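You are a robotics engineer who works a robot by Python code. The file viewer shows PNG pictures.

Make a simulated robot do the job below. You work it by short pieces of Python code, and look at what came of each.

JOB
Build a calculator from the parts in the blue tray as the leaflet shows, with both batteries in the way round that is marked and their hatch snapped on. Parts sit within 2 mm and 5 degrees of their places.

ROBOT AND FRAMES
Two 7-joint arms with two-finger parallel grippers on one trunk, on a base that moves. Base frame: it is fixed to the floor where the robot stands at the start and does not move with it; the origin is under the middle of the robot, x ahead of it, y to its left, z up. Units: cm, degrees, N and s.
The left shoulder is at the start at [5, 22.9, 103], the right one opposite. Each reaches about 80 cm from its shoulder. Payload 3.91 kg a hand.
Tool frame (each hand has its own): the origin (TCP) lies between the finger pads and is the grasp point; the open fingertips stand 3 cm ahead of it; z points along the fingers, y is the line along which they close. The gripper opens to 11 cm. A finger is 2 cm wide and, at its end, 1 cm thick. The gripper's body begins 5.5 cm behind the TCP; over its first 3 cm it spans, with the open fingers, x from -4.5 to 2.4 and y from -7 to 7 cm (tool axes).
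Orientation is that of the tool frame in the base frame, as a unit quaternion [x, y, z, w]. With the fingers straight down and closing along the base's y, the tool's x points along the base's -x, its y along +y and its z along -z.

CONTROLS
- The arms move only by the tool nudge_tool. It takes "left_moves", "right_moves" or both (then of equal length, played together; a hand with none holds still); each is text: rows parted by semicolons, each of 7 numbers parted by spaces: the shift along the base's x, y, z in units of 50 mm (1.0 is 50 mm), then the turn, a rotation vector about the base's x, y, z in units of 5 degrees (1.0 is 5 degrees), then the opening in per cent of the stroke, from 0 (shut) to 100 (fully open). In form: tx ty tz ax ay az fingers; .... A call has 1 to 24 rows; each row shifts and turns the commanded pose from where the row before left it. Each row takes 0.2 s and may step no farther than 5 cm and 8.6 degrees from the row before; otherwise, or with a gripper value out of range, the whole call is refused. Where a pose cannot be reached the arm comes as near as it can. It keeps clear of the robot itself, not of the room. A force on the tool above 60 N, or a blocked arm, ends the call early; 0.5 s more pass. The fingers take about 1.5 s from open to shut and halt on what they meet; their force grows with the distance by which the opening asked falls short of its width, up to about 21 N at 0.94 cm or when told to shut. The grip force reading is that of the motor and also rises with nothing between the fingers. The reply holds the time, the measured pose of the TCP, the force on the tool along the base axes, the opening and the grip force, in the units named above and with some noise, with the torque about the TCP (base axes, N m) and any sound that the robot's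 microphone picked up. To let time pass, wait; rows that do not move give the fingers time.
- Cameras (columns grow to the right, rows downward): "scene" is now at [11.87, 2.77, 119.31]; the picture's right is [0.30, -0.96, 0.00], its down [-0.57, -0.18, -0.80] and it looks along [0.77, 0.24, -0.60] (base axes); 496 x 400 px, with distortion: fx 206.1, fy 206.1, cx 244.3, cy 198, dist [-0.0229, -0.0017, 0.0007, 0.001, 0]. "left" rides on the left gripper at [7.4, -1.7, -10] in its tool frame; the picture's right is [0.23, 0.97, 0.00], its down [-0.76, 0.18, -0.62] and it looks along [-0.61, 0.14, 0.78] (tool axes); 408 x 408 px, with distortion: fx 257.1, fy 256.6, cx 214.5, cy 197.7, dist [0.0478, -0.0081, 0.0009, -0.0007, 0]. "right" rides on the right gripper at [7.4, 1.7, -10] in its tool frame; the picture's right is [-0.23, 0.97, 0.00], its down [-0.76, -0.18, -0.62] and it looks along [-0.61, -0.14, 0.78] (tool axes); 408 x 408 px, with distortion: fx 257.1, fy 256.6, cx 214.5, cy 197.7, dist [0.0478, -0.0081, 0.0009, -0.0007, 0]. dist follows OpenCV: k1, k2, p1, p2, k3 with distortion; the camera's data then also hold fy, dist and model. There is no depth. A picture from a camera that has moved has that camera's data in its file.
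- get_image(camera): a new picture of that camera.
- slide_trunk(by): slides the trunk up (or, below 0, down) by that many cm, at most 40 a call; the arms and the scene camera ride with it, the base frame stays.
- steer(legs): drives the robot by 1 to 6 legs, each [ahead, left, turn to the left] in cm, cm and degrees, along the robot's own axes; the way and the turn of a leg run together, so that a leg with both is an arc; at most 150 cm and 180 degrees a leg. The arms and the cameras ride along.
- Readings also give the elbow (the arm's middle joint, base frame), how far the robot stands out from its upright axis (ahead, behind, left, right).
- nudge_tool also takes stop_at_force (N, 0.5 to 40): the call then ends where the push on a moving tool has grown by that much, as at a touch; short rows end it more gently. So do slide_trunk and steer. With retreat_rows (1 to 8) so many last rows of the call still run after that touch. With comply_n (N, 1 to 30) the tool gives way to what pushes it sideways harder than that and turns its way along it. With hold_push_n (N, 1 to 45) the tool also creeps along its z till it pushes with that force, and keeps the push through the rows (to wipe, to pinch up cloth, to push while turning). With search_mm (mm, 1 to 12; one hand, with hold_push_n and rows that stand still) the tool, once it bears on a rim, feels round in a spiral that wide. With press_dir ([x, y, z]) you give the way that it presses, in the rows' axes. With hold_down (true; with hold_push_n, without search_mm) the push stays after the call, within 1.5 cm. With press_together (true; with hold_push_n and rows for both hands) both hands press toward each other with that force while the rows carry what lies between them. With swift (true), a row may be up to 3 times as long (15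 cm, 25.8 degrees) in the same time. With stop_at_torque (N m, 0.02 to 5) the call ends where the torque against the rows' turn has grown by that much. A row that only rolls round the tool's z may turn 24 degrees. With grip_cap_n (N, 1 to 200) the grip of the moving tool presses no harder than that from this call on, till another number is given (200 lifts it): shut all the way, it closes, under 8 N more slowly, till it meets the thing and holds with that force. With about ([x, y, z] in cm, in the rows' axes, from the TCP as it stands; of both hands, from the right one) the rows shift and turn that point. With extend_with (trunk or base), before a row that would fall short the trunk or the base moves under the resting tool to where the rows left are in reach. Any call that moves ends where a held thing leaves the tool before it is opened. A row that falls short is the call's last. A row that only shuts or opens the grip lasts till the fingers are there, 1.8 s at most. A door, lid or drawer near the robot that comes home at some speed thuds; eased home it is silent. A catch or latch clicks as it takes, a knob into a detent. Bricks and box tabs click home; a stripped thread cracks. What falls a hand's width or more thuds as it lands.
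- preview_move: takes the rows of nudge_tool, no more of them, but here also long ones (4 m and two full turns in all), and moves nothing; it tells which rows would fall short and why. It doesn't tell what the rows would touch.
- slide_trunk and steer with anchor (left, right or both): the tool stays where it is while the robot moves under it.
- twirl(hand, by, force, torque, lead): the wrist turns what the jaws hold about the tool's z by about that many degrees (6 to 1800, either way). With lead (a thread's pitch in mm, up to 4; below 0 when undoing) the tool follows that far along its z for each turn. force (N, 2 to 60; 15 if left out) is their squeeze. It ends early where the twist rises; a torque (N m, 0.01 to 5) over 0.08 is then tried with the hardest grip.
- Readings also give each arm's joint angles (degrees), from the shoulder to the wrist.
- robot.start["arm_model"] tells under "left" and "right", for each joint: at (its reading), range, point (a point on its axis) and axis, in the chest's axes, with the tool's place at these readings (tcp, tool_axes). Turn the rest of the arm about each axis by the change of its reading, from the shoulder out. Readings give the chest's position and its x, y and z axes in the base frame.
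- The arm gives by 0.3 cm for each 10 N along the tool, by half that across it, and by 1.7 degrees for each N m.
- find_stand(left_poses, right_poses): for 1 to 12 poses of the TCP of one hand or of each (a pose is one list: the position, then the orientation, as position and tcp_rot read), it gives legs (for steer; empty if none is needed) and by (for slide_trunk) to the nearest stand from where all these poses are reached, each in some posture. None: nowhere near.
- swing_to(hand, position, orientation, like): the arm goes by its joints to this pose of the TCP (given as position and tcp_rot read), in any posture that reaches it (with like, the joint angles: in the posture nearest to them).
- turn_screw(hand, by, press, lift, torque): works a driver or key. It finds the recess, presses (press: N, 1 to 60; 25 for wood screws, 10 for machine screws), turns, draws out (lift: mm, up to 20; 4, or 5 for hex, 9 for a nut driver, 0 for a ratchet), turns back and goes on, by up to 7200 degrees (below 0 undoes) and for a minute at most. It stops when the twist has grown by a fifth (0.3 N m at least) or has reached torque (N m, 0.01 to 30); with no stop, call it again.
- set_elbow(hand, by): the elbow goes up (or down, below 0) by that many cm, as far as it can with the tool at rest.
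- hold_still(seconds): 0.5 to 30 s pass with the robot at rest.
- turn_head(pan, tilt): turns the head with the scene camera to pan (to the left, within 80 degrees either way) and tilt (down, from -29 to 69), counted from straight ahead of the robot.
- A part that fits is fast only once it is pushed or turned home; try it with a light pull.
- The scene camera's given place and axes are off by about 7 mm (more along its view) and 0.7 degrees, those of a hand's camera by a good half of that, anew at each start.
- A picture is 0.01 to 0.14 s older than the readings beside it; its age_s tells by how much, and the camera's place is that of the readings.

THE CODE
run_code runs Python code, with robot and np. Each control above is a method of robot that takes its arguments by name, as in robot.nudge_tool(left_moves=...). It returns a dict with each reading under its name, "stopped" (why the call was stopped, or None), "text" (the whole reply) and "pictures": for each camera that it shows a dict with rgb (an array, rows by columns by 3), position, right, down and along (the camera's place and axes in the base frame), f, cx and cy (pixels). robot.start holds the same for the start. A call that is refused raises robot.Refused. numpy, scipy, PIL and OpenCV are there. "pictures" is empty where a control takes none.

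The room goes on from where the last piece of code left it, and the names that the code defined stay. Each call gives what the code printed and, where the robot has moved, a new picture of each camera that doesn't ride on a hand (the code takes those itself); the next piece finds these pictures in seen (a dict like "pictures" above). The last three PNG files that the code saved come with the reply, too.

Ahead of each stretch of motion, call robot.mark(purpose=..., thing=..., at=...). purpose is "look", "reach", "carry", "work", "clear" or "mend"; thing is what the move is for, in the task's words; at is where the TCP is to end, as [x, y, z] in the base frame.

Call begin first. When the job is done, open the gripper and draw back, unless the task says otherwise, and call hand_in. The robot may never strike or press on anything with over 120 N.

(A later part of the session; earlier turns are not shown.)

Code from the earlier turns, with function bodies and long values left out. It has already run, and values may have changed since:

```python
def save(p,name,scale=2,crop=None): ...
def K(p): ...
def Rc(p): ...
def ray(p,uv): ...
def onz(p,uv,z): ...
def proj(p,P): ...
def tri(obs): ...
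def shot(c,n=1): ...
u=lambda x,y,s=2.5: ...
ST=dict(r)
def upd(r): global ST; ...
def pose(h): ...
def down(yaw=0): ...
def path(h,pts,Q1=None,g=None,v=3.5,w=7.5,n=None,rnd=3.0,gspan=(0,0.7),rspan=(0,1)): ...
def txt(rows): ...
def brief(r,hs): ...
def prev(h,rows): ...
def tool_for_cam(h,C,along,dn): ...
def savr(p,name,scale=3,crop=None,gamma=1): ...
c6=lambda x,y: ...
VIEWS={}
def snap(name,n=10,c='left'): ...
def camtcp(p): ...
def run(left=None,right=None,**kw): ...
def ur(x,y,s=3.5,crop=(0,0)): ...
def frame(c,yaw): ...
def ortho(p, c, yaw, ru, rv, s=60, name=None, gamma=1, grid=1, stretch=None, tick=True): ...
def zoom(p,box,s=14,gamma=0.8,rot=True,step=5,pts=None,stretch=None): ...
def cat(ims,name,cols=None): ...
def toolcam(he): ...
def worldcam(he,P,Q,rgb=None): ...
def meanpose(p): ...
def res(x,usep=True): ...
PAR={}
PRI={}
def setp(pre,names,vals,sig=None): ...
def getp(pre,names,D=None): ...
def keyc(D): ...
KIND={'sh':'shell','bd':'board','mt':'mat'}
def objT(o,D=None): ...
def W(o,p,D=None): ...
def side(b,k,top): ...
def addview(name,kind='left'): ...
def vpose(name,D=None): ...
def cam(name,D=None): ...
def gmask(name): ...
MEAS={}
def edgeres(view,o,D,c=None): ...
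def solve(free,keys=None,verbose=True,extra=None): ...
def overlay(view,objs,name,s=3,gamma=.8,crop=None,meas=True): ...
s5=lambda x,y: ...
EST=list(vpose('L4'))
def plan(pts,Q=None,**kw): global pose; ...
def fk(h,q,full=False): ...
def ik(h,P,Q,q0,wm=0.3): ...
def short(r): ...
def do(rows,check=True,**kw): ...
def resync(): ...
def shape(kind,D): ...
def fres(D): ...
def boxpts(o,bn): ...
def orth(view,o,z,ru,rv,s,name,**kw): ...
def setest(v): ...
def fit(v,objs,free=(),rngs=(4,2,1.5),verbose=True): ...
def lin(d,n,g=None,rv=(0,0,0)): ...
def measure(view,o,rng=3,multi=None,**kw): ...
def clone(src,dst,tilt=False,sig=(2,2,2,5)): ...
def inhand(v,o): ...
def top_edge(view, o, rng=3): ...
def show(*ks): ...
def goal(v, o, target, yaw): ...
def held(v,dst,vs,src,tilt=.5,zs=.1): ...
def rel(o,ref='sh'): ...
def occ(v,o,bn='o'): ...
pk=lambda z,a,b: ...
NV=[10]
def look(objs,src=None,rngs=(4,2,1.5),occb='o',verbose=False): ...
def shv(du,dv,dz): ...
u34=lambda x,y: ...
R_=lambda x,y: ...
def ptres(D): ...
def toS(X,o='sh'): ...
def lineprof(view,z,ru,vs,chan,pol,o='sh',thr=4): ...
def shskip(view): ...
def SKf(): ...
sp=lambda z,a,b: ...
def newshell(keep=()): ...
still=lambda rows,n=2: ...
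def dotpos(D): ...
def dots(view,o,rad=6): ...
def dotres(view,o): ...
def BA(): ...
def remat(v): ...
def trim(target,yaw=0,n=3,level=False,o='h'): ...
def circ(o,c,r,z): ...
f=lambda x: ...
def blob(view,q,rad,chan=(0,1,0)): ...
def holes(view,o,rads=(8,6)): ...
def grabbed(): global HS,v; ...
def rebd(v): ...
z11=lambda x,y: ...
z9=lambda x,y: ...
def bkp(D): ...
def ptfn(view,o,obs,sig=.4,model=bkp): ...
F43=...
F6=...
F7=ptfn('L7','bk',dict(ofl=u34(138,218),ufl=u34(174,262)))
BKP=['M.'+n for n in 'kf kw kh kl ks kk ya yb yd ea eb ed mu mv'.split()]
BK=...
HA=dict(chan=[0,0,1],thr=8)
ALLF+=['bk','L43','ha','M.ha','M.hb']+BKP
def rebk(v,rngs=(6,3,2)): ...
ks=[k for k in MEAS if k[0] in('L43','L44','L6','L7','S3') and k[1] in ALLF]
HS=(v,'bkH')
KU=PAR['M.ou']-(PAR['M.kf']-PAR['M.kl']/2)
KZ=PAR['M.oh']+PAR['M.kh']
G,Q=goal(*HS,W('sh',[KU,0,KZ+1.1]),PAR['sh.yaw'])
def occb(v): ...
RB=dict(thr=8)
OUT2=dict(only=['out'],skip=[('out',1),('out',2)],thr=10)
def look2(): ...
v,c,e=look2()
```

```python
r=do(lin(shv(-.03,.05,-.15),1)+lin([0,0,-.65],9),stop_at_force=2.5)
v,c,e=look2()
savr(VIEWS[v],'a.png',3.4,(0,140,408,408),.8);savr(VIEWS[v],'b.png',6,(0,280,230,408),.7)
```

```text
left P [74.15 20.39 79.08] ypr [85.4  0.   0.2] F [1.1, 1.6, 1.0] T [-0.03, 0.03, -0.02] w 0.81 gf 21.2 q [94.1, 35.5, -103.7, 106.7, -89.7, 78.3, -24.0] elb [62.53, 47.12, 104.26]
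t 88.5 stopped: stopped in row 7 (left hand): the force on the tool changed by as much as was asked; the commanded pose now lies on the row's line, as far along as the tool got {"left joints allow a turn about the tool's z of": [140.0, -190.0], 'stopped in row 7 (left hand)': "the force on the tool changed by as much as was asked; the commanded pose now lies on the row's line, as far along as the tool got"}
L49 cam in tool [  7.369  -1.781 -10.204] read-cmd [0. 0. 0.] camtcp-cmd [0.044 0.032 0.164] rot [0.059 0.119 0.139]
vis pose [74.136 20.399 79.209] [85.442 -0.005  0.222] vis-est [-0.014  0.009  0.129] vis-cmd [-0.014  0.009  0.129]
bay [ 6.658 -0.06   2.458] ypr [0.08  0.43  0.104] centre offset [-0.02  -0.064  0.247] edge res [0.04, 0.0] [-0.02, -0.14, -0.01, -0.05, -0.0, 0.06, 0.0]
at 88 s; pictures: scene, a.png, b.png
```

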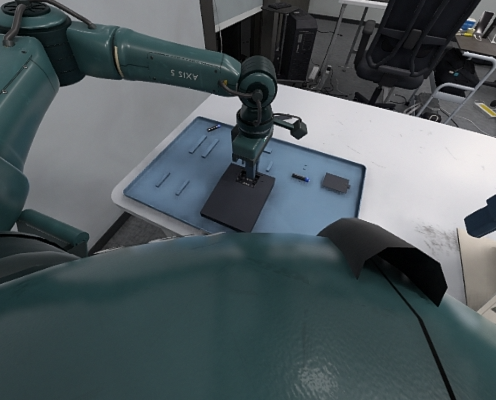

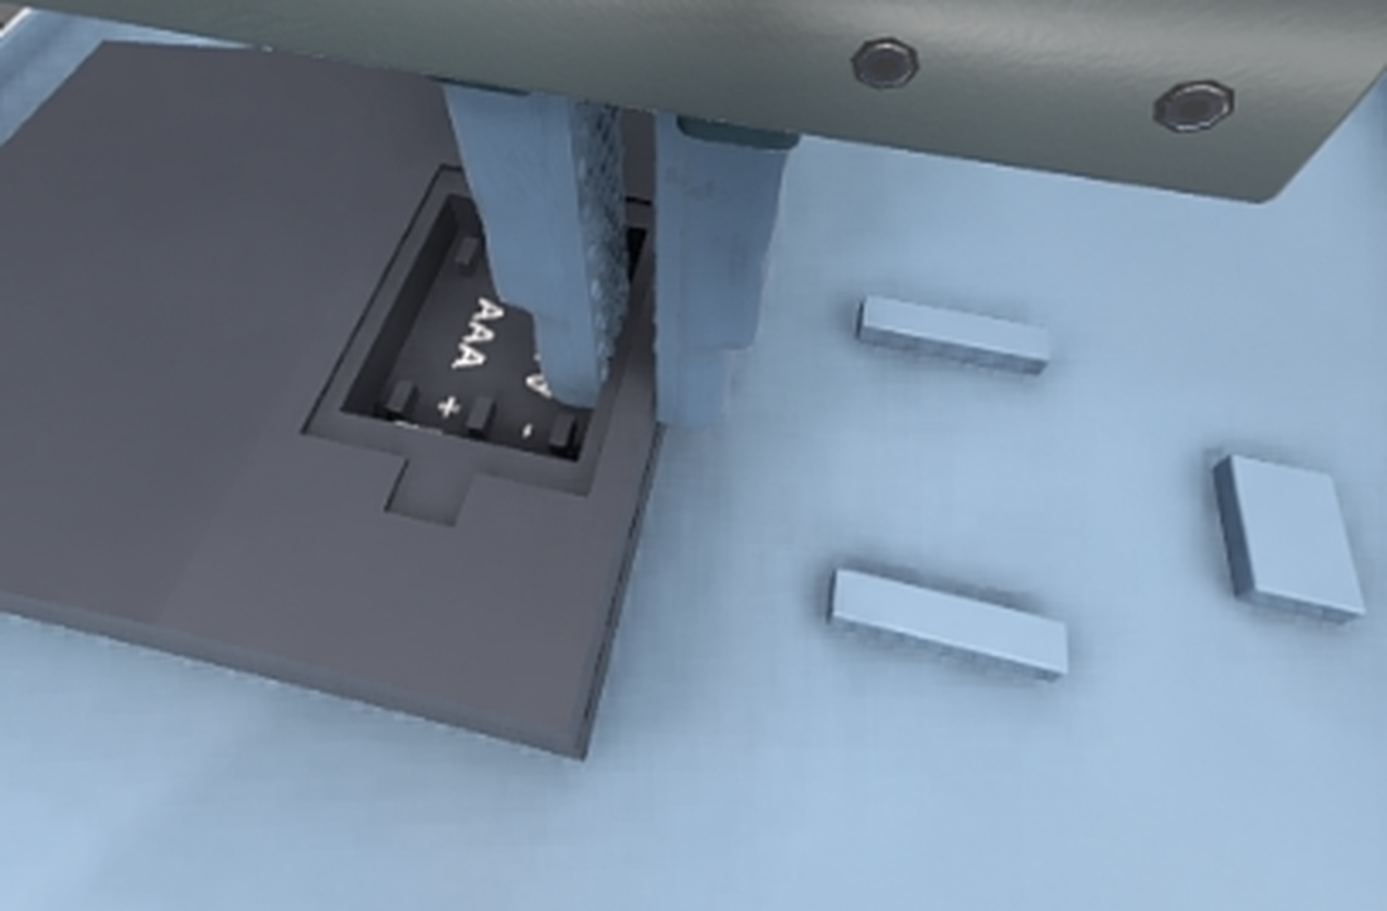

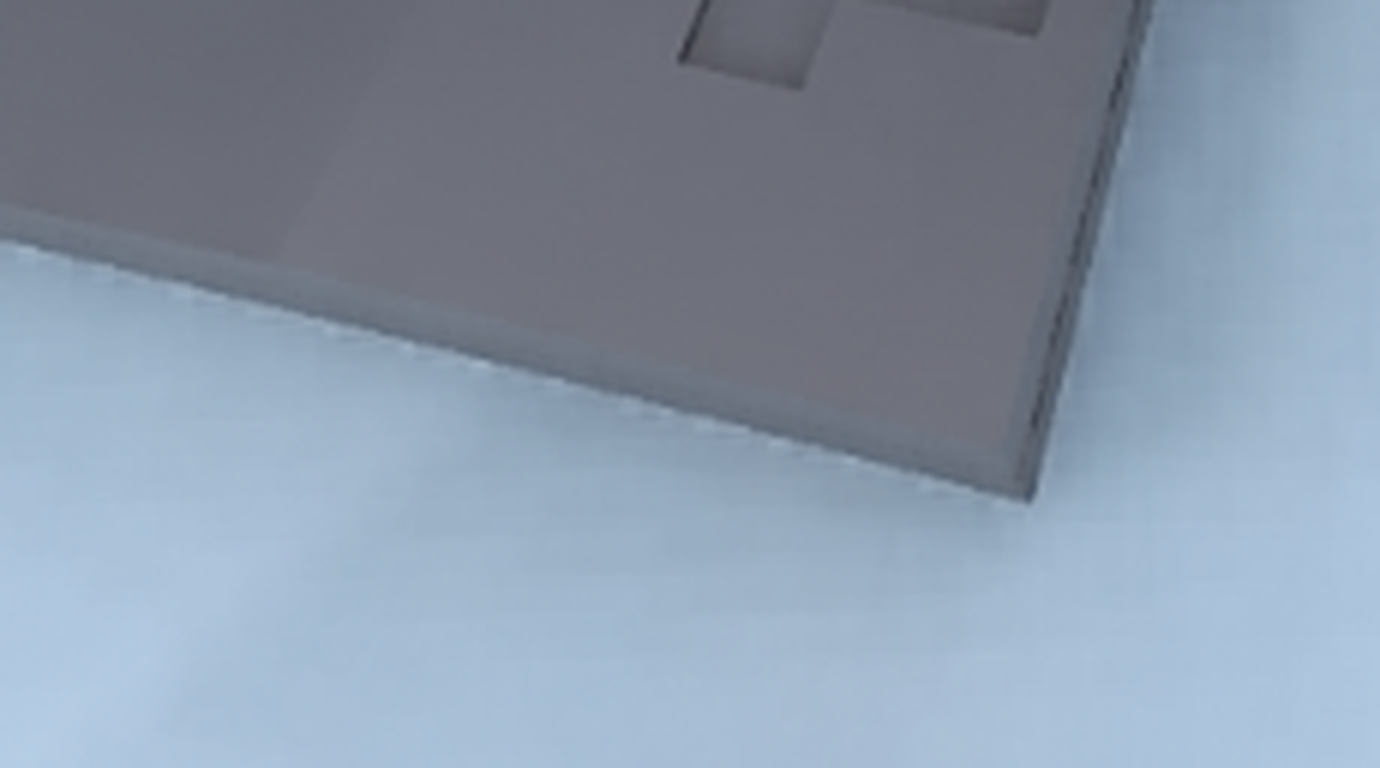

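```python
r=do(still(lin([0,0,.07],1)+lin(shv(.01,.045,0),1),1))
v,c,e=look2()
```

```text
left P [74.17 20.4  79.35] ypr [85.4 -0.  -0.2] F [1.0, 0.8, 0.1] T [-0.05, 0.01, 0.0] w 0.81 gf 21.1 q [94.3, 35.6, -103.7, 106.9, -90.1, 78.3, -23.8] elb [62.78, 47.73, 104.23]
t 89.1 stopped: None {"left joints allow a turn about the tool's z of": [140.0, -190.0]}
L50 cam in tool [  7.344  -1.756 -10.066] read-cmd [ 0.006 -0.034  0.2  ] camtcp-cmd [0.051 0.056 0.246] rot [ 0.22  -0.338  0.136]
vis pose [74.192 20.429 79.319] [85.429 -0.083 -0.143] vis-est [ 0.042 -0.014  0.04 ] vis-cmd [ 0.029 -0.005  0.169]
bay [ 6.724 -0.022  2.553] ypr [0.067 0.064 0.184] centre offset [ 0.055 -0.023  0.312] edge res [-0.02, 0.05] [0.22, -0.0, -0.1, -0.05, -0.18, 0.02, -0.05, -0.01]
at 89 s; pictures: scene
```

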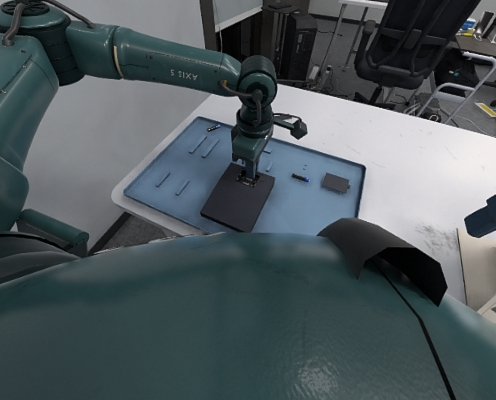

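```python
r=do(lin(shv(-.01,.035,-.04),1)+lin([0,0,-.48],8),stop_at_force=4)
v,c,e=look2()
savr(VIEWS[v],'b.png',6,(0,280,230,408),.7)
```

```text
left P [74.17 20.36 79.2 ] ypr [85.4 -0.1 -0.1] F [-1.2, 0.2, 1.5] T [-0.06, 0.05, 0.01] w 0.8 gf 20.7 q [94.1, 35.6, -103.7, 107.0, -90.2, 78.3, -23.7] elb [62.55, 47.24, 104.58]
t 91.0 stopped: stopped in row 7 (left hand): the force on the tool changed by as much as was asked; the commanded pose now lies on the row's line, as far along as the tool got {"left joints allow a turn about the tool's z of": [140.0, -190.0], 'stopped in row 7 (left hand)': "the force on the tool changed by as much as was asked; the commanded pose now lies on the row's line, as far along as the tool got"}
L51 cam in tool [ 7.329 -1.751 -9.958] read-cmd [0. 0. 0.] camtcp-cmd [ 0.039  0.085 -0.075] rot [ 0.128 -0.044  0.189]
vis pose [74.126 20.409 79.203] [85.525 -0.143 -0.099] vis-est [-0.044  0.049  0.003] vis-cmd [-0.044  0.049  0.003]
bay [ 6.658 -0.05   2.438] ypr [0.163 0.109 0.243] centre offset [-0.012 -0.057  0.201] edge res [-0.01, -0.14] [-0.16, 0.01, 0.04, -0.02, 0.11, -0.06, 0.03, 0.08]
at 91 s; pictures: scene, b.png
```

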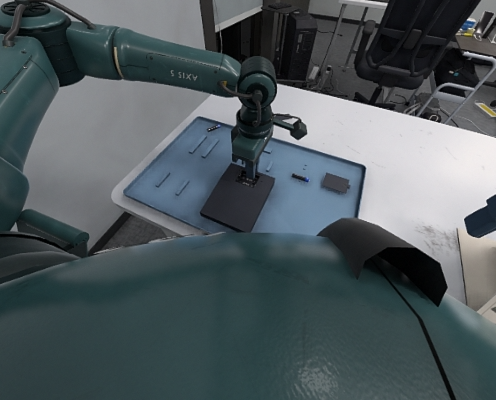

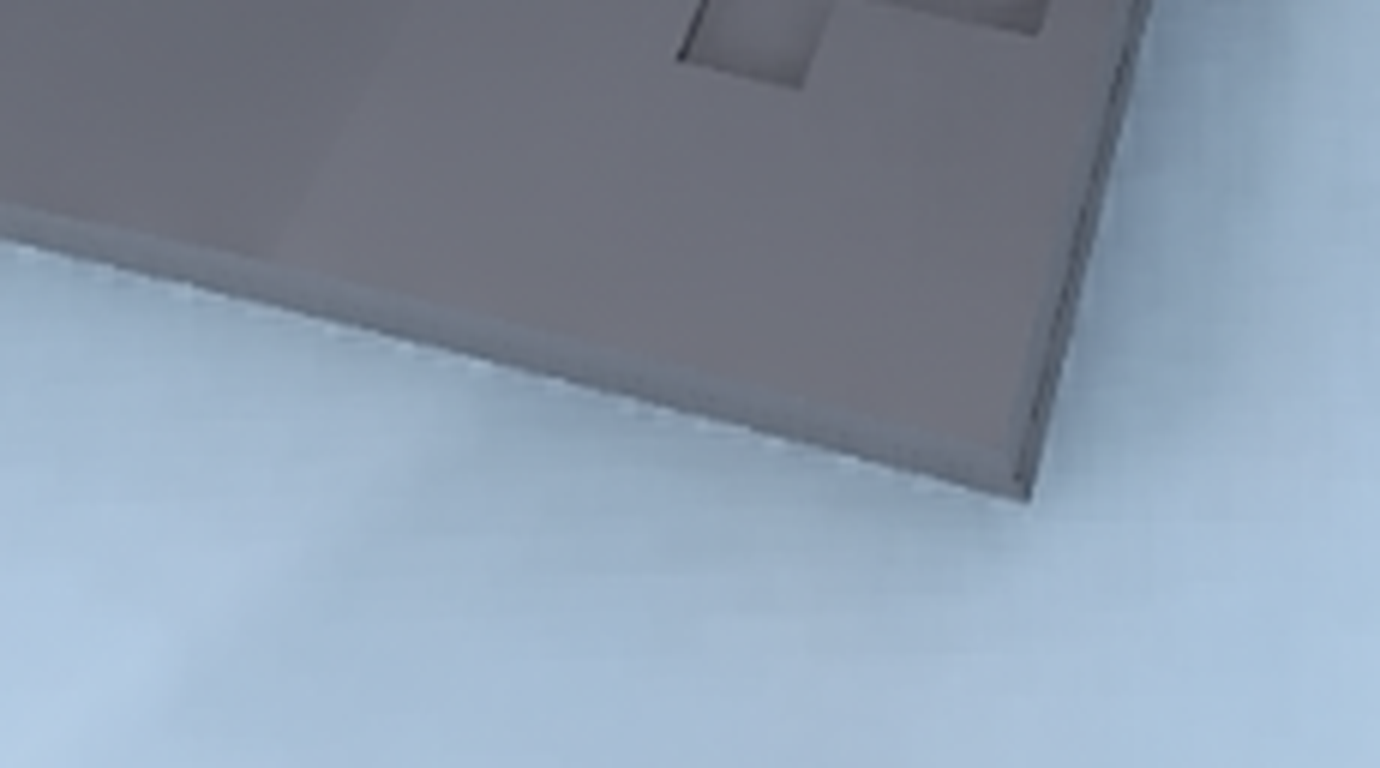

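```python
robot.mark(purpose="work",thing="back shell",at=[74.13,20.47,79.0])
r=do(still(lin(shv(0,.09,0),2),2))
def look3(rngs=(4,2,1.5)):
    v=look({'rb':RB})
    for g in rngs: measure(v,'sh',g,**OUT2);solve(['sh.x','sh.y','sh.yaw'],[(v,'sh')],verbose=False)
    show('sh');held(v,'h',*HS);d,e=rel('h');c=toS(W('h',[PAR['M.kf']-PAR['M.kl']/2,0,-PAR['M.kh']]))-[PAR['M.ou'],0,PAR['M.oh']]
    print('bay',d,'ypr',e,'centre offset',c);return v,c,e
newshell();show('sh');v,c,e=look3()
savr(VIEWS[v],'b.png',6,(0,280,230,408),.7)
```

```text
left P [74.17 20.37 79.2 ] ypr [85.4 -0.1 -0.1] F [-0.6, 0.3, 1.0] T [-0.05, 0.05, 0.0] w 0.8 gf 21.2 q [94.1, 35.6, -103.7, 107.0, -90.2, 78.3, -23.7] elb [62.55, 47.24, 104.58]
t 91.9 stopped: None {'left_mean force': [0.21, -0.06, 1.74], 'right_mean force': [-0.05, 0.12, 0.13], "left joints allow a turn about the tool's z of": [140.0, -190.0]}
sh {'x': 65.073, 'y': 21.229, 'z': 74.832, 'yaw': -4.799}
L52 cam in tool [ 7.319 -1.75  -9.958] read-cmd [-0.008 -0.08   0.   ] camtcp-cmd [ 0.027  0.016 -0.075] rot [ 0.133 -0.031  0.207]
vis pose [74.133 20.435 79.179] [85.513 -0.162 -0.08 ] vis-est [-0.001 -0.063 -0.024] vis-cmd [-0.045 -0.014 -0.021]
sh {'x': 65.075, 'y': 21.241, 'z': 74.832, 'yaw': -4.689}
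bay [ 6.661 -0.047  2.415] ypr [0.042 0.128 0.263] centre offset [-0.01  -0.043  0.179]
at 92 s; pictures: scene, b.png
```

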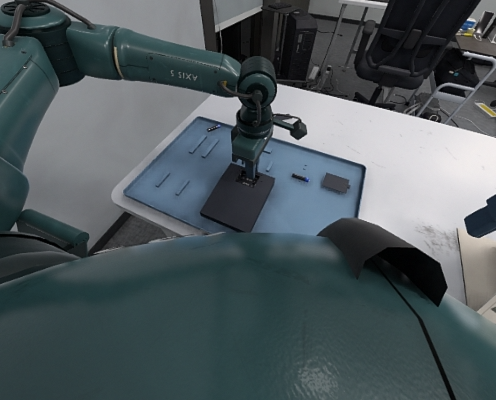

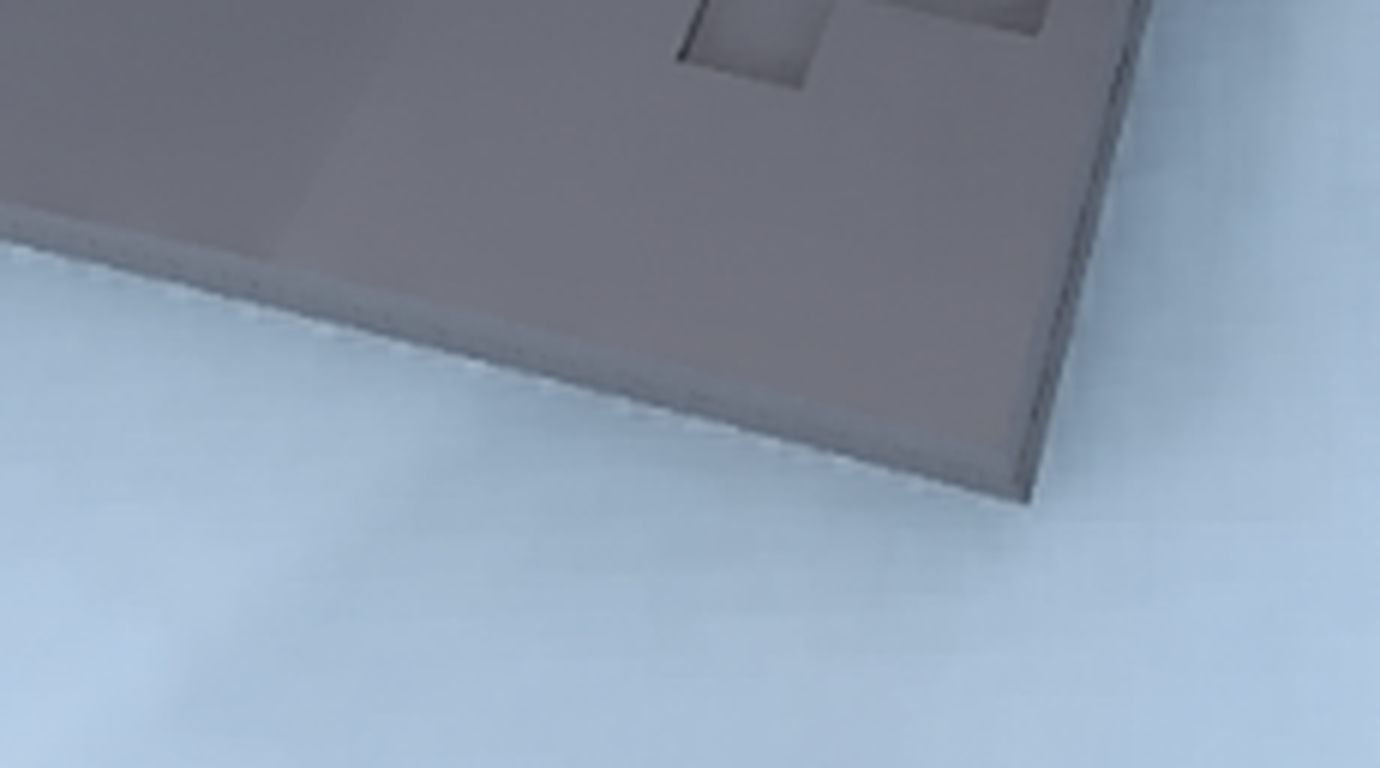

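```python
r=do(lin([0,0,-1.0],10),stop_at_force=16)
print([l for l in r['text'].split('\n') if 'sound' in l or 'click' in l])
v,c,e=look3()
savr(VIEWS[v],'a.png',3.4,(0,140,408,408),.8);savr(VIEWS[v],'b.png',6,(0,280,230,408),.7)
```

```text
left P [74.13 20.46 79.05] ypr [85.4  0.2 -0. ] F [-0.3, -0.1, 3.2] T [0.0, 0.1, 0.0] w 0.8 gf 21.3 q [93.9, 35.8, -103.5, 106.7, -90.2, 78.2, -24.2] elb [62.41, 47.3, 104.26]
t 94.3 stopped: stopped in row 9 (left hand): the force on the tool changed by as much as was asked; the commanded pose now lies on the row's line, as far along as the tool got {"left joints allow a turn about the tool's z of": [140.0, -190.0], 'stopped in row 9 (left hand)': "the force on the tool changed by as much as was asked; the commanded pose now lies on the row's line, as far along as the tool got"}
[]
L53 cam in tool [  7.321  -1.875 -10.129] read-cmd [0. 0. 0.] camtcp-cmd [0.163 0.096 0.105] rot [ 0.203 -0.037  0.185]
vis pose [74.251 20.511 79.117] [85.461  0.065 -0.041] vis-est [0.121 0.051 0.067] vis-cmd [0.121 0.051 0.067]
sh {'x': 65.12, 'y': 21.259, 'z': 74.832, 'yaw': -4.748}
bay [6.727 0.018 2.354] ypr [0.047 0.167 0.035] centre offset [0.056 0.015 0.122]
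at 94 s; pictures: scene, a.png, b.png
```

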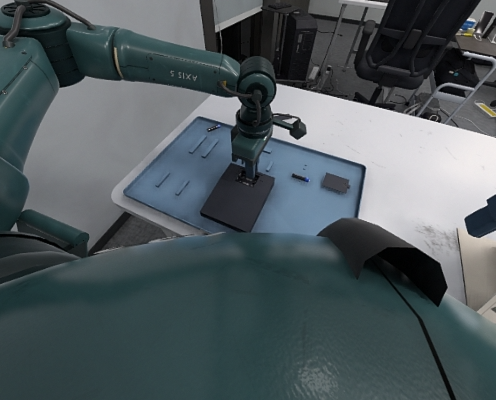

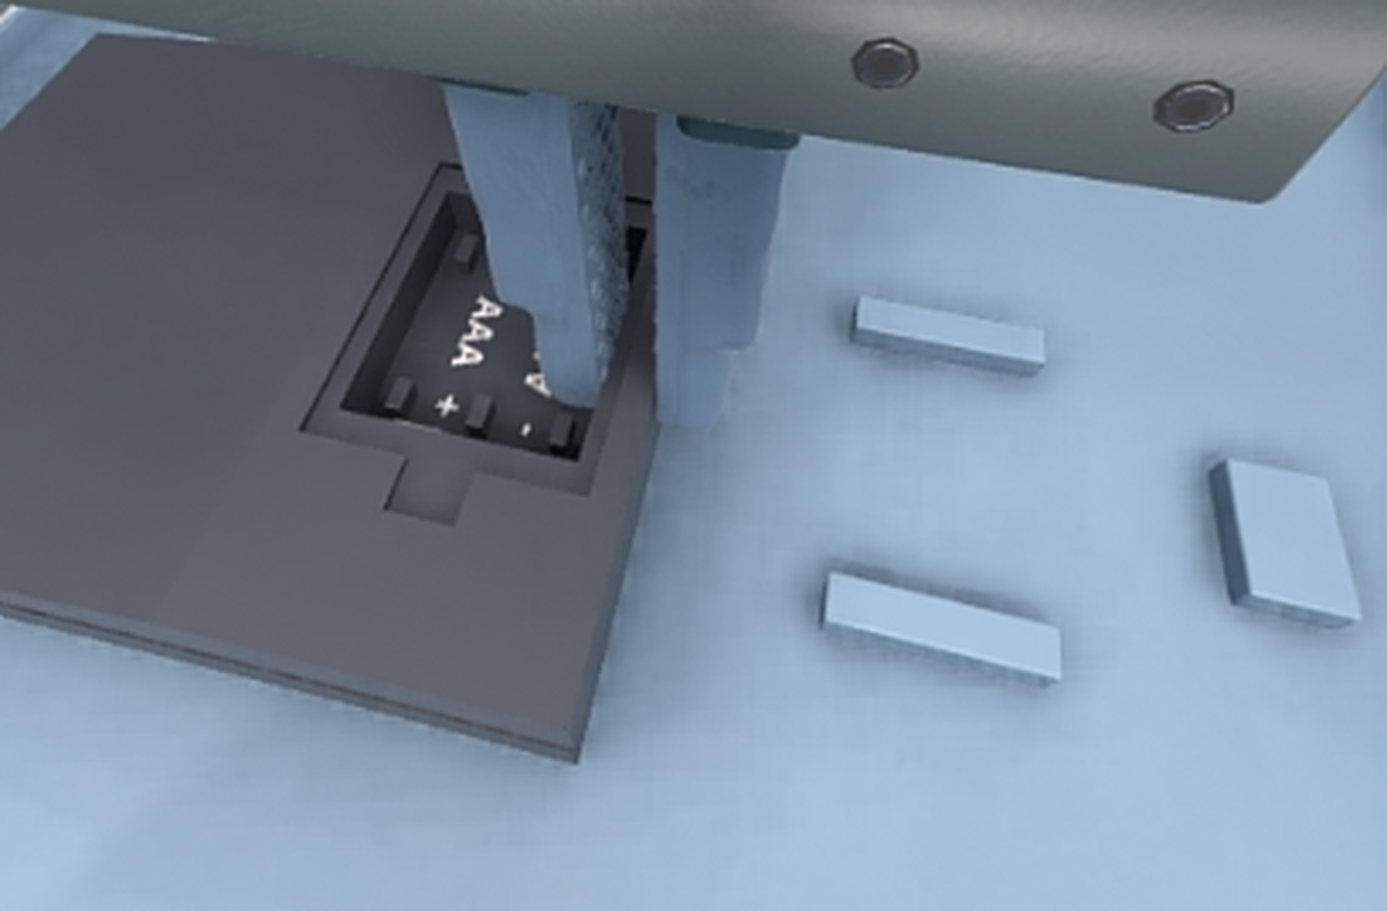

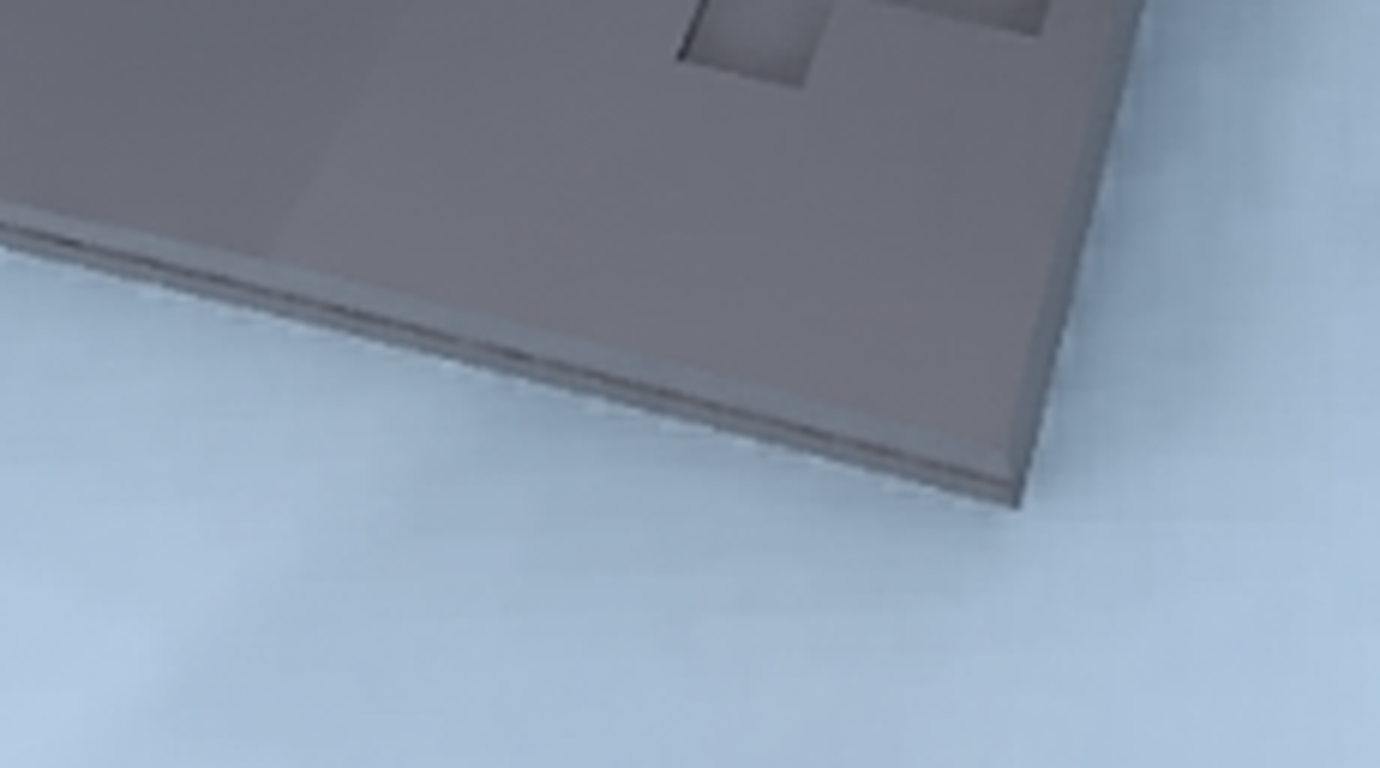

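```python
robot.mark(purpose="clear",thing="back shell",at=[float(EST[0][0]),float(EST[0][1]),81])
r=do(lin(shv(-.03,0,.08),1)+lin([0,0,0],2,g=16))
G=W('sh',[PAR['M.ou']-.45,0,0]);G[2]=80.75
robot.mark(purpose="reach",thing="back shell",at=[float(G[0]),float(G[1]),80])
r=do(still(plan([EST[0]+[0,0,2.2],[G[0],G[1],81.4],G],g=0,v=1.6,rnd=.7,gspan=(.4,.6)),1))
v=look({'rb':RB},verbose=True)
setp('bkI','x y z yaw pitch roll',list(W('sh',[KU+.03,0,KZ+.15]))+[PAR['sh.yaw'],0,0],[1,1,1,5,3,3]);KIND['bkI']='back'
overlay(v,['bkI','rb'],'a.png',3.4,crop=(0,140,408,408));savr(VIEWS[v],'b.png',3.4,(0,140,408,408),.7)
S=shot('scene',10);save(S,'c.png',10,(185,165,285,240))
```

```text
left P [74.22 20.53 79.25] ypr [85.4  0.2 -0. ] F [0.9, 0.5, 0.0] T [0.01, 0.0, 0.01] w 1.71 gf 0.0 q [93.9, 36.0, -103.5, 106.9, -90.2, 78.3, -24.2] elb [62.47, 47.41, 104.15]
t 95.2 stopped: None {'left_mean force': [-0.04, 0.09, -0.03], 'right_mean force': [-0.08, 0.27, -0.09], "left joints allow a turn about the tool's z of": [140.0, -190.0]}
left P [66.5  21.24 80.92] ypr [85.4  0.1 -0.1] F [0.7, -0.1, -0.4] T [0.0, -0.01, 0.01] w 0.01 gf 15.1 q [95.8, 42.0, -102.6, 124.8, -91.6, 80.3, -12.3] elb [60.39, 50.35, 105.03]
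t 97.2 stopped: None {"left joints allow a turn about the tool's z of": [160.0, -180.0]}
L54 cam in tool [ 7.522 -1.705 -9.997] read-cmd [-0.02   0.158  0.237] camtcp-cmd [-0.041  0.036  0.186] rot [ 0.105 -0.174  0.25 ]
L54 x=0.058(0.024) y=0.092(0.024) z=0.010(0.038) a=0.016(0.112) b=-0.018(0.111) c=0.038(0.099)
{('L54', 'rb'): 0.1}
vis pose [66.548 21.271 80.905] [85.543  0.043 -0.145] vis-est [-0.093  0.138  0.155] vis-cmd [0.028 0.189 0.222]
at 97 s; pictures: scene, a.png, b.png, c.png
```

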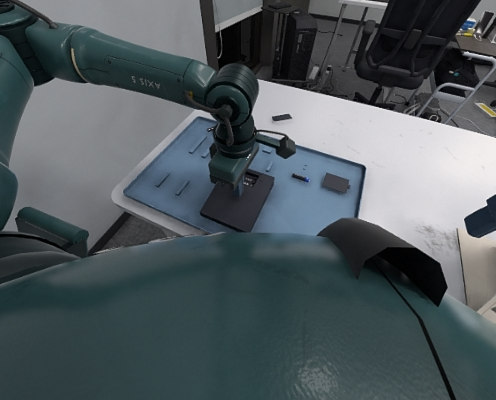

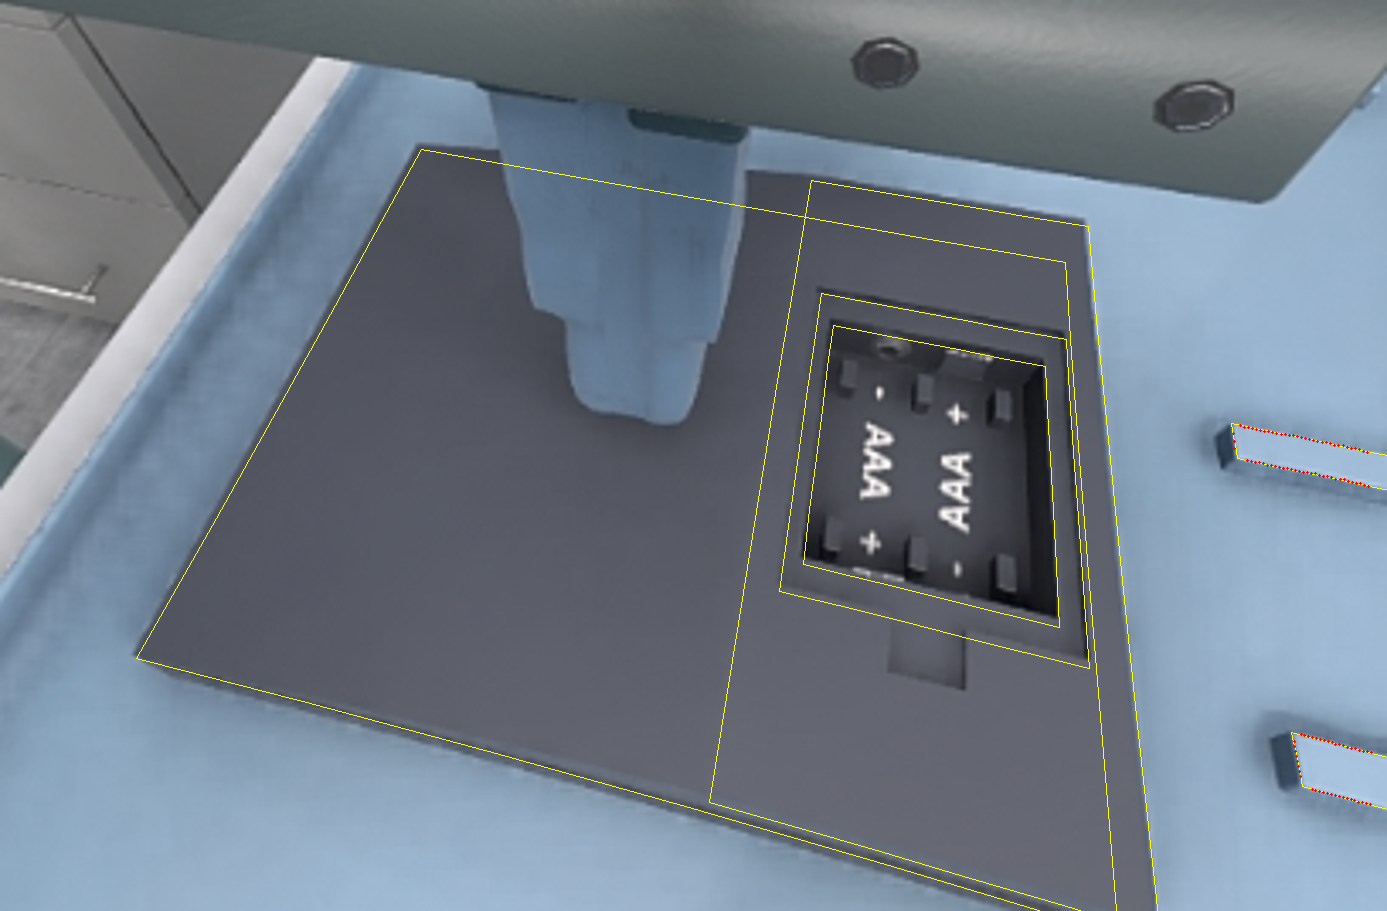

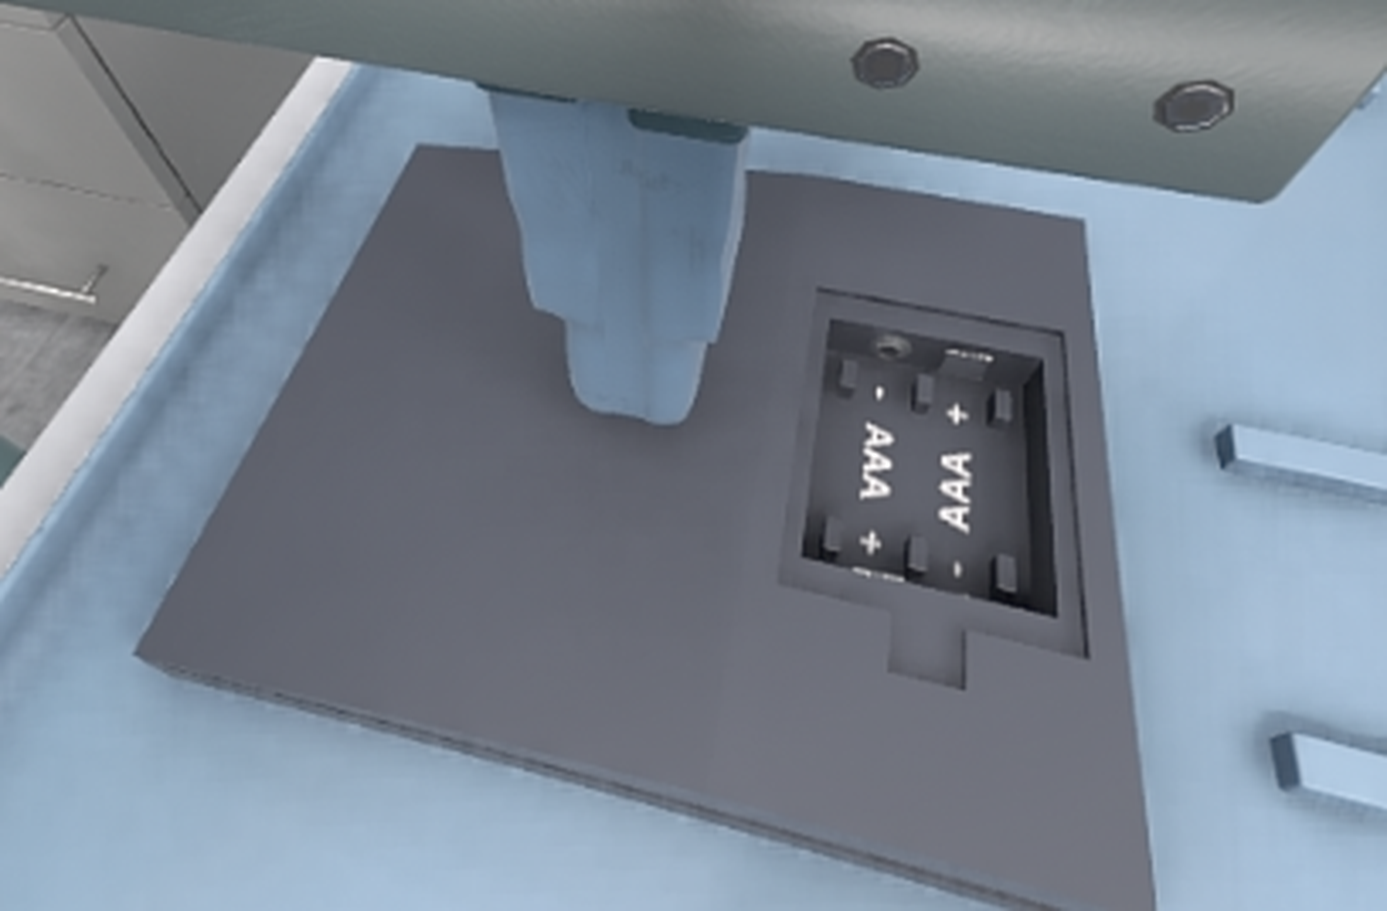

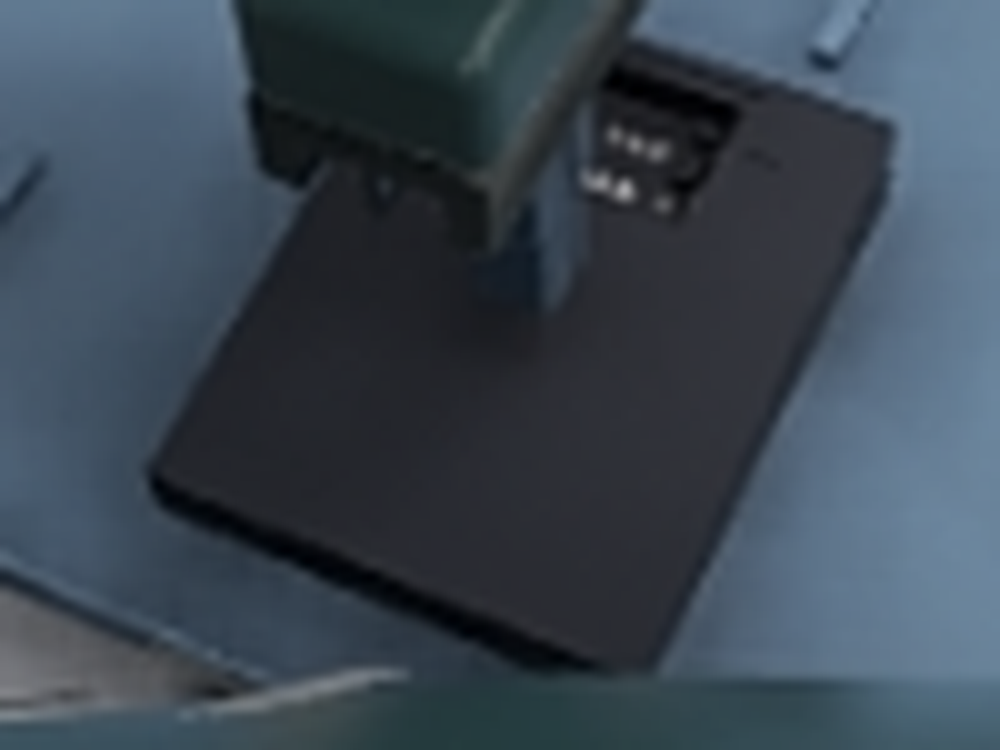

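```python
BK2=dict(multi=[dict(only=['top','low'],skip=[('top',2),('top',3),('low',0),('low',1),('low',3)],chan=[0,0,1],thr=8),dict(only=['bay'],thr=4)])
def fitbk(v,rngs=(5,3,1.5),kw=None):
    for g in rngs: measure(v,'bkI',g,**(kw or BK2));solve(['bkI'],[(v,'bkI')],verbose=g==rngs[-1])
    print('back rel',*rel('bkI'),'seat',KU,KZ)
fitbk(v)
robot.mark(purpose="work",thing="back shell",at=[float(G[0]),float(G[1]),79.8])
r=do(lin([0,0,-.6],2)+lin([0,0,-1.9],16),stop_at_force=30)
print(r['text'].split('head pan')[1])
v=look({'rb':RB});fitbk(v)
savr(VIEWS[v],'b.png',3.4,(0,140,408,408),.7)
```

```text
bkI x=71.733(0.011) y=20.799(0.014) z=77.335(0.023) yaw=-4.447(0.116) pitch=0.099(0.174) roll=-0.007(0.169)
{('L54', 'bkI'): 0.1}
back rel [6.629 0.088 2.502] [ 0.301  0.099 -0.007] seat 6.667061364413097 2.2462740598201822
left P [66.62 21.22 79.97] ypr [85.4  0.1 -0.5] F [1.8, 0.2, 2.7] T [0.05, -0.08, -0.03] w 0.01 gf 15.5 q [94.8, 41.9, -103.4, 124.6, -93.3, 79.4, -12.1] elb [60.7, 50.14, 104.52]
t 100.1 stopped: stopped in row 12 (left hand): the force on the tool changed by as much as was asked; the commanded pose now lies on the row's line, as far along as the tool got {"left joints allow a turn about the tool's z of": [160.0, -180.0], 'heard': 'snap', 'stopped in row 12 (left hand)': "the force on the tool changed by as much as was asked; the commanded pose now lies on the row's line, as far along as the tool got"}
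, tilt: [20.0, 55.9]
heard: snap
stopped in row 12 (left hand): the force on the tool changed by as much as was asked; the commanded pose now lies on the row's line, as far along as the tool got
L55 cam in tool [  7.42   -1.818 -10.106] read-cmd [0. 0. 0.] camtcp-cmd [ 0.084 -0.008  0.076] rot [0.125 0.129 0.069]
vis pose [66.624 21.253 79.999] [85.439  0.078 -0.408] vis-est [0.004 0.033 0.029] vis-cmd [0.004 0.033 0.029]
bkI x=71.736(0.011) y=20.751(0.013) z=77.225(0.022) yaw=-4.534(0.113) pitch=0.082(0.166) roll=0.049(0.202)
{('L55', 'bkI'): 0.1}
back rel [6.635 0.041 2.392] [0.214 0.082 0.049] seat 6.667061364413097 2.2462740598201822
at 100 s; pictures: scene, b.png
```

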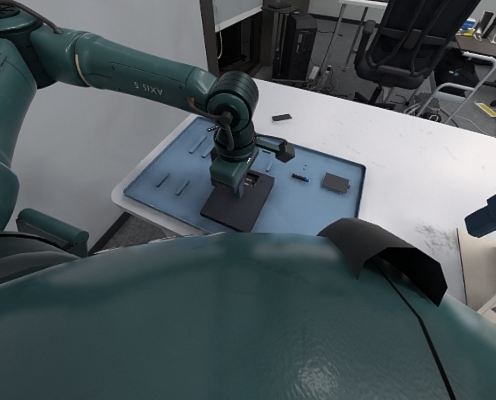

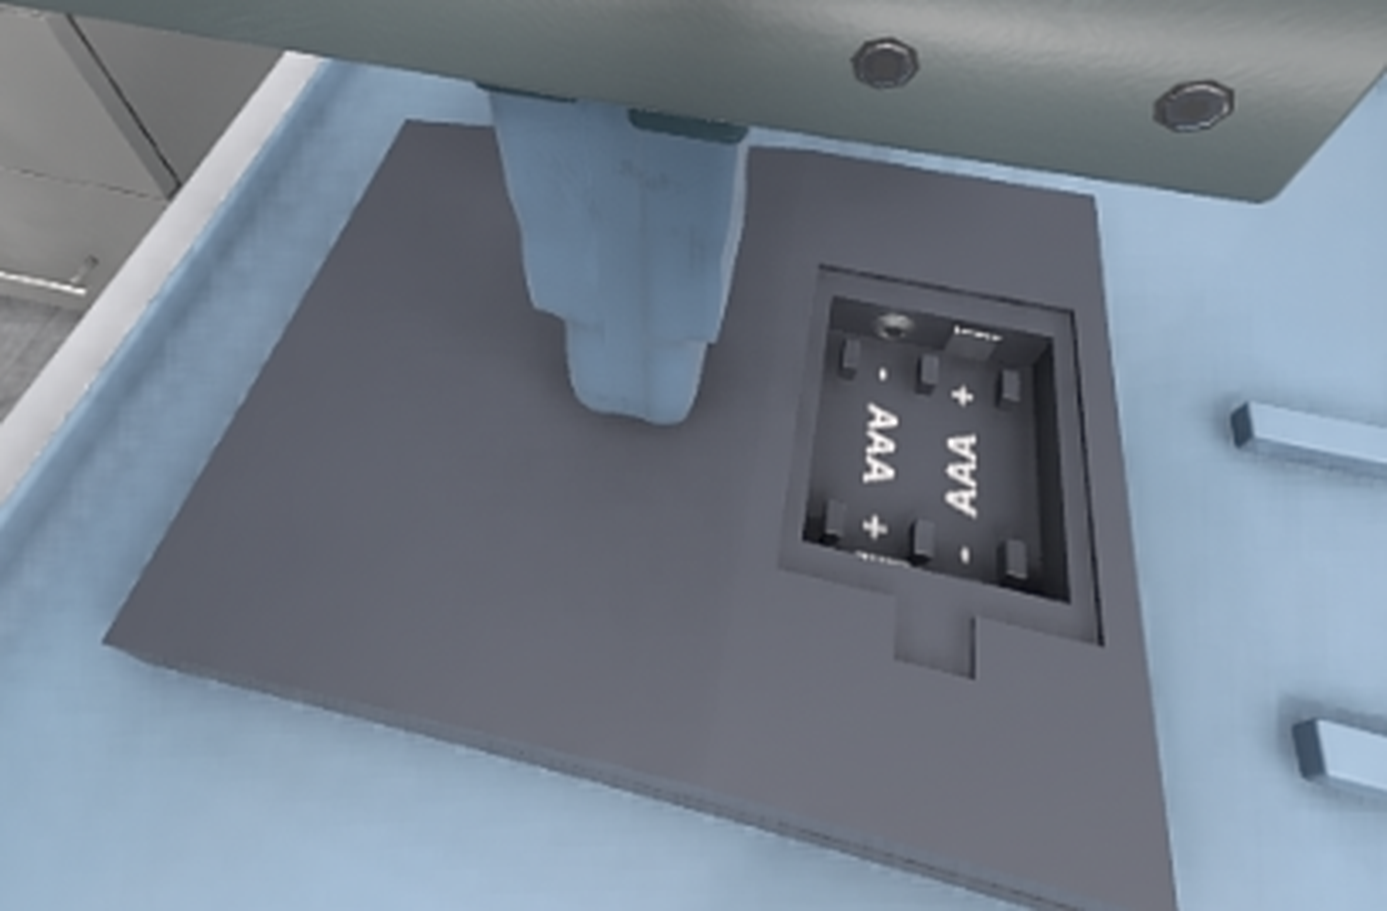

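```python
setest(v)
G=W('bkI',[2.435,0,0]);Gz=PAR['bkI.z']+2.0
robot.mark(purpose="reach",thing="back shell",at=[float(G[0]),float(G[1]),float(Gz)])
r=do(plan([EST[0]+[0,0,1.4],[G[0],G[1],81.4],[G[0],G[1],80.7]],down(90+PAR['bkI.yaw']-.1),g=19,v=1.8,rnd=.6,gspan=(.2,.4)))
assert 1.8<ST['left_grip_width']<2.4
r=do(still(lin([0,0,Gz-80.7-.1],3),1),stop_at_force=4)
v=look({'rb':RB});d=toS(EST[0],'bkI');print(d)
savr(VIEWS[v],'b.png',3.4,(0,140,408,408),.7)
```

```text
left P [74.1  20.36 80.46] ypr [85.4  0.3 -0. ] F [0.2, 0.5, 0.2] T [0.01, -0.03, -0.03] w 2.11 gf 0.0 q [93.8, 36.4, -100.9, 107.3, -89.4, 80.6, -24.2] elb [62.22, 47.66, 104.06]
t 101.8 stopped: None {"left joints allow a turn about the tool's z of": [140.0, -190.0]}
left P [74.1  20.46 79.01] ypr [85.4 -0.1  0.1] F [0.2, 0.5, 0.4] T [0.0, 0.03, -0.02] w 2.11 gf 0.0 q [92.3, 35.7, -101.9, 106.6, -91.1, 79.6, -24.0] elb [62.6, 47.72, 103.35]
t 102.8 stopped: None {"left joints allow a turn about the tool's z of": [140.0, -190.0]}
L56 cam in tool [  7.428  -1.75  -10.003] read-cmd [-0.059 -0.065 -0.085] camtcp-cmd [-0.06  -0.064 -0.102] rot [0.361 0.356 0.178]
vis pose [74.158 20.433 79.004] [85.446 -0.151  0.171] vis-est [-0.006 -0.125 -0.121] vis-cmd [-0.002 -0.092 -0.091]
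[ 2.437 -0.124  1.783]
at 103 s; pictures: scene, b.png
```

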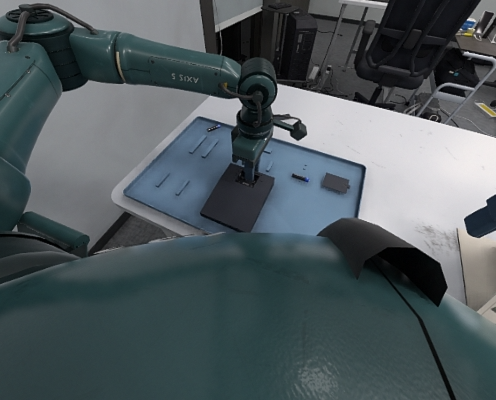

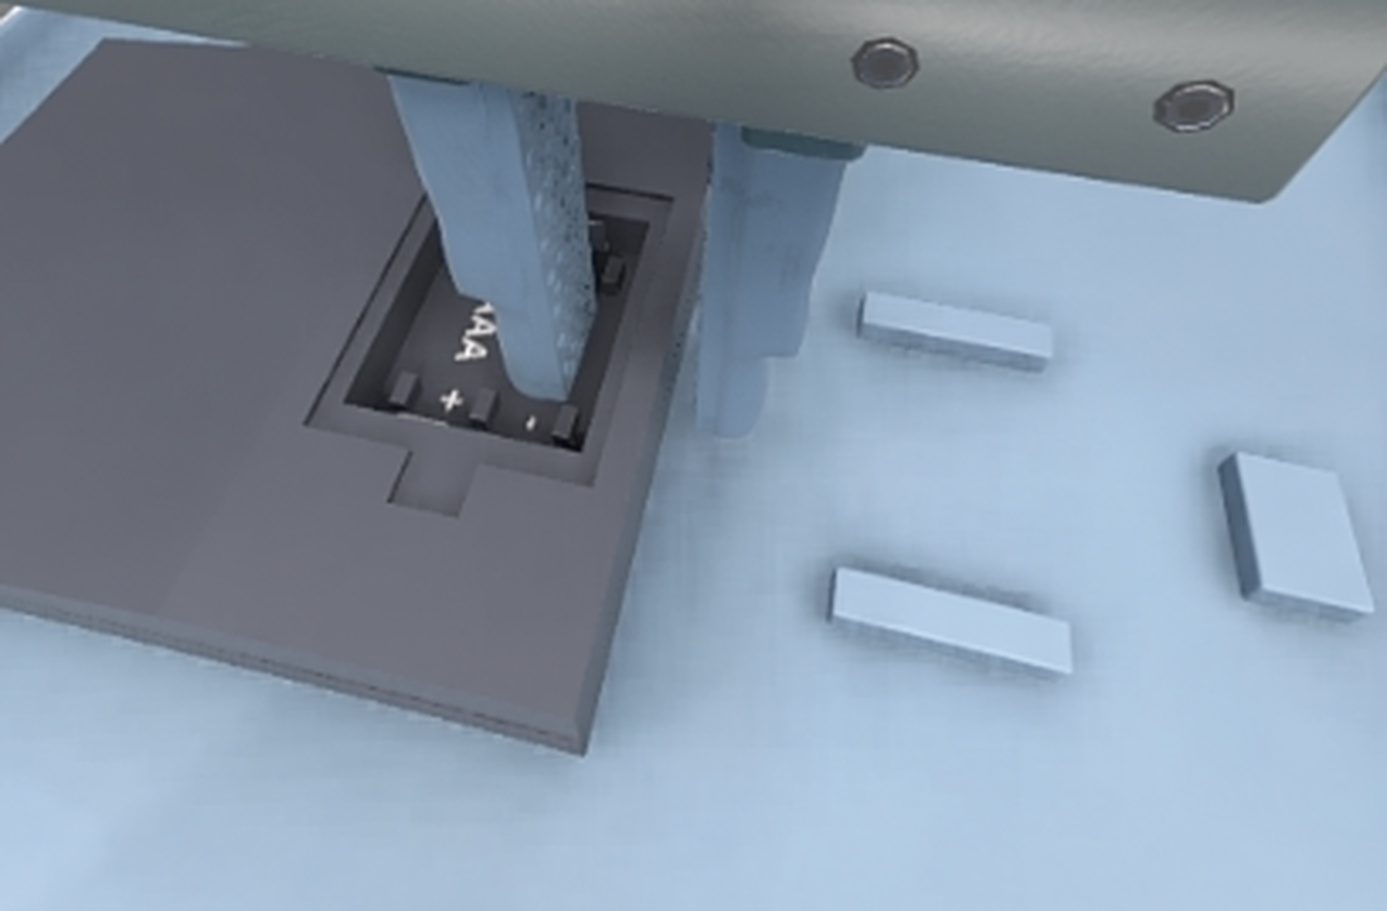

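```python
robot.mark(purpose="work",thing="back shell",at=[float(EST[0][0]),float(EST[0][1]),79.7])
r=do(lin([0,0,0],1,g=0)+lin([0,0,.6],3,g=0)+lin([0,0,0],3,g=0))
vp=v;v=look({'rb':RB})
cat([zoom(VIEWS[x],(110,290,210,375),7,.7) for x in(vp,v,'L48')],'a.png')
```

```text
left P [74.14 20.42 79.6 ] ypr [85.4 -0.2  0. ] F [0.1, 0.4, -2.8] T [0.03, -0.12, -0.02] w 0.82 gf 20.9 q [92.9, 36.1, -101.5, 107.0, -90.7, 80.1, -24.0] elb [62.59, 47.54, 103.75]
t 104.8 stopped: None {'left_mean force': [0.01, 0.21, -1.28], 'right_mean force': [-0.13, -0.04, -0.43], "left joints allow a turn about the tool's z of": [140.0, -190.0]}
L57 cam in tool [ 7.246 -1.73  -9.951] read-cmd [-0.019 -0.105 -0.095] camtcp-cmd [ 0.011  0.057 -0.185] rot [0.308 0.072 0.163]
vis pose [74.149 20.546 79.555] [85.506 -0.17   0.009] vis-est [-0.009  0.112 -0.05 ] vis-cmd [-0.011  0.021 -0.141]
at 105 s; pictures: scene
```

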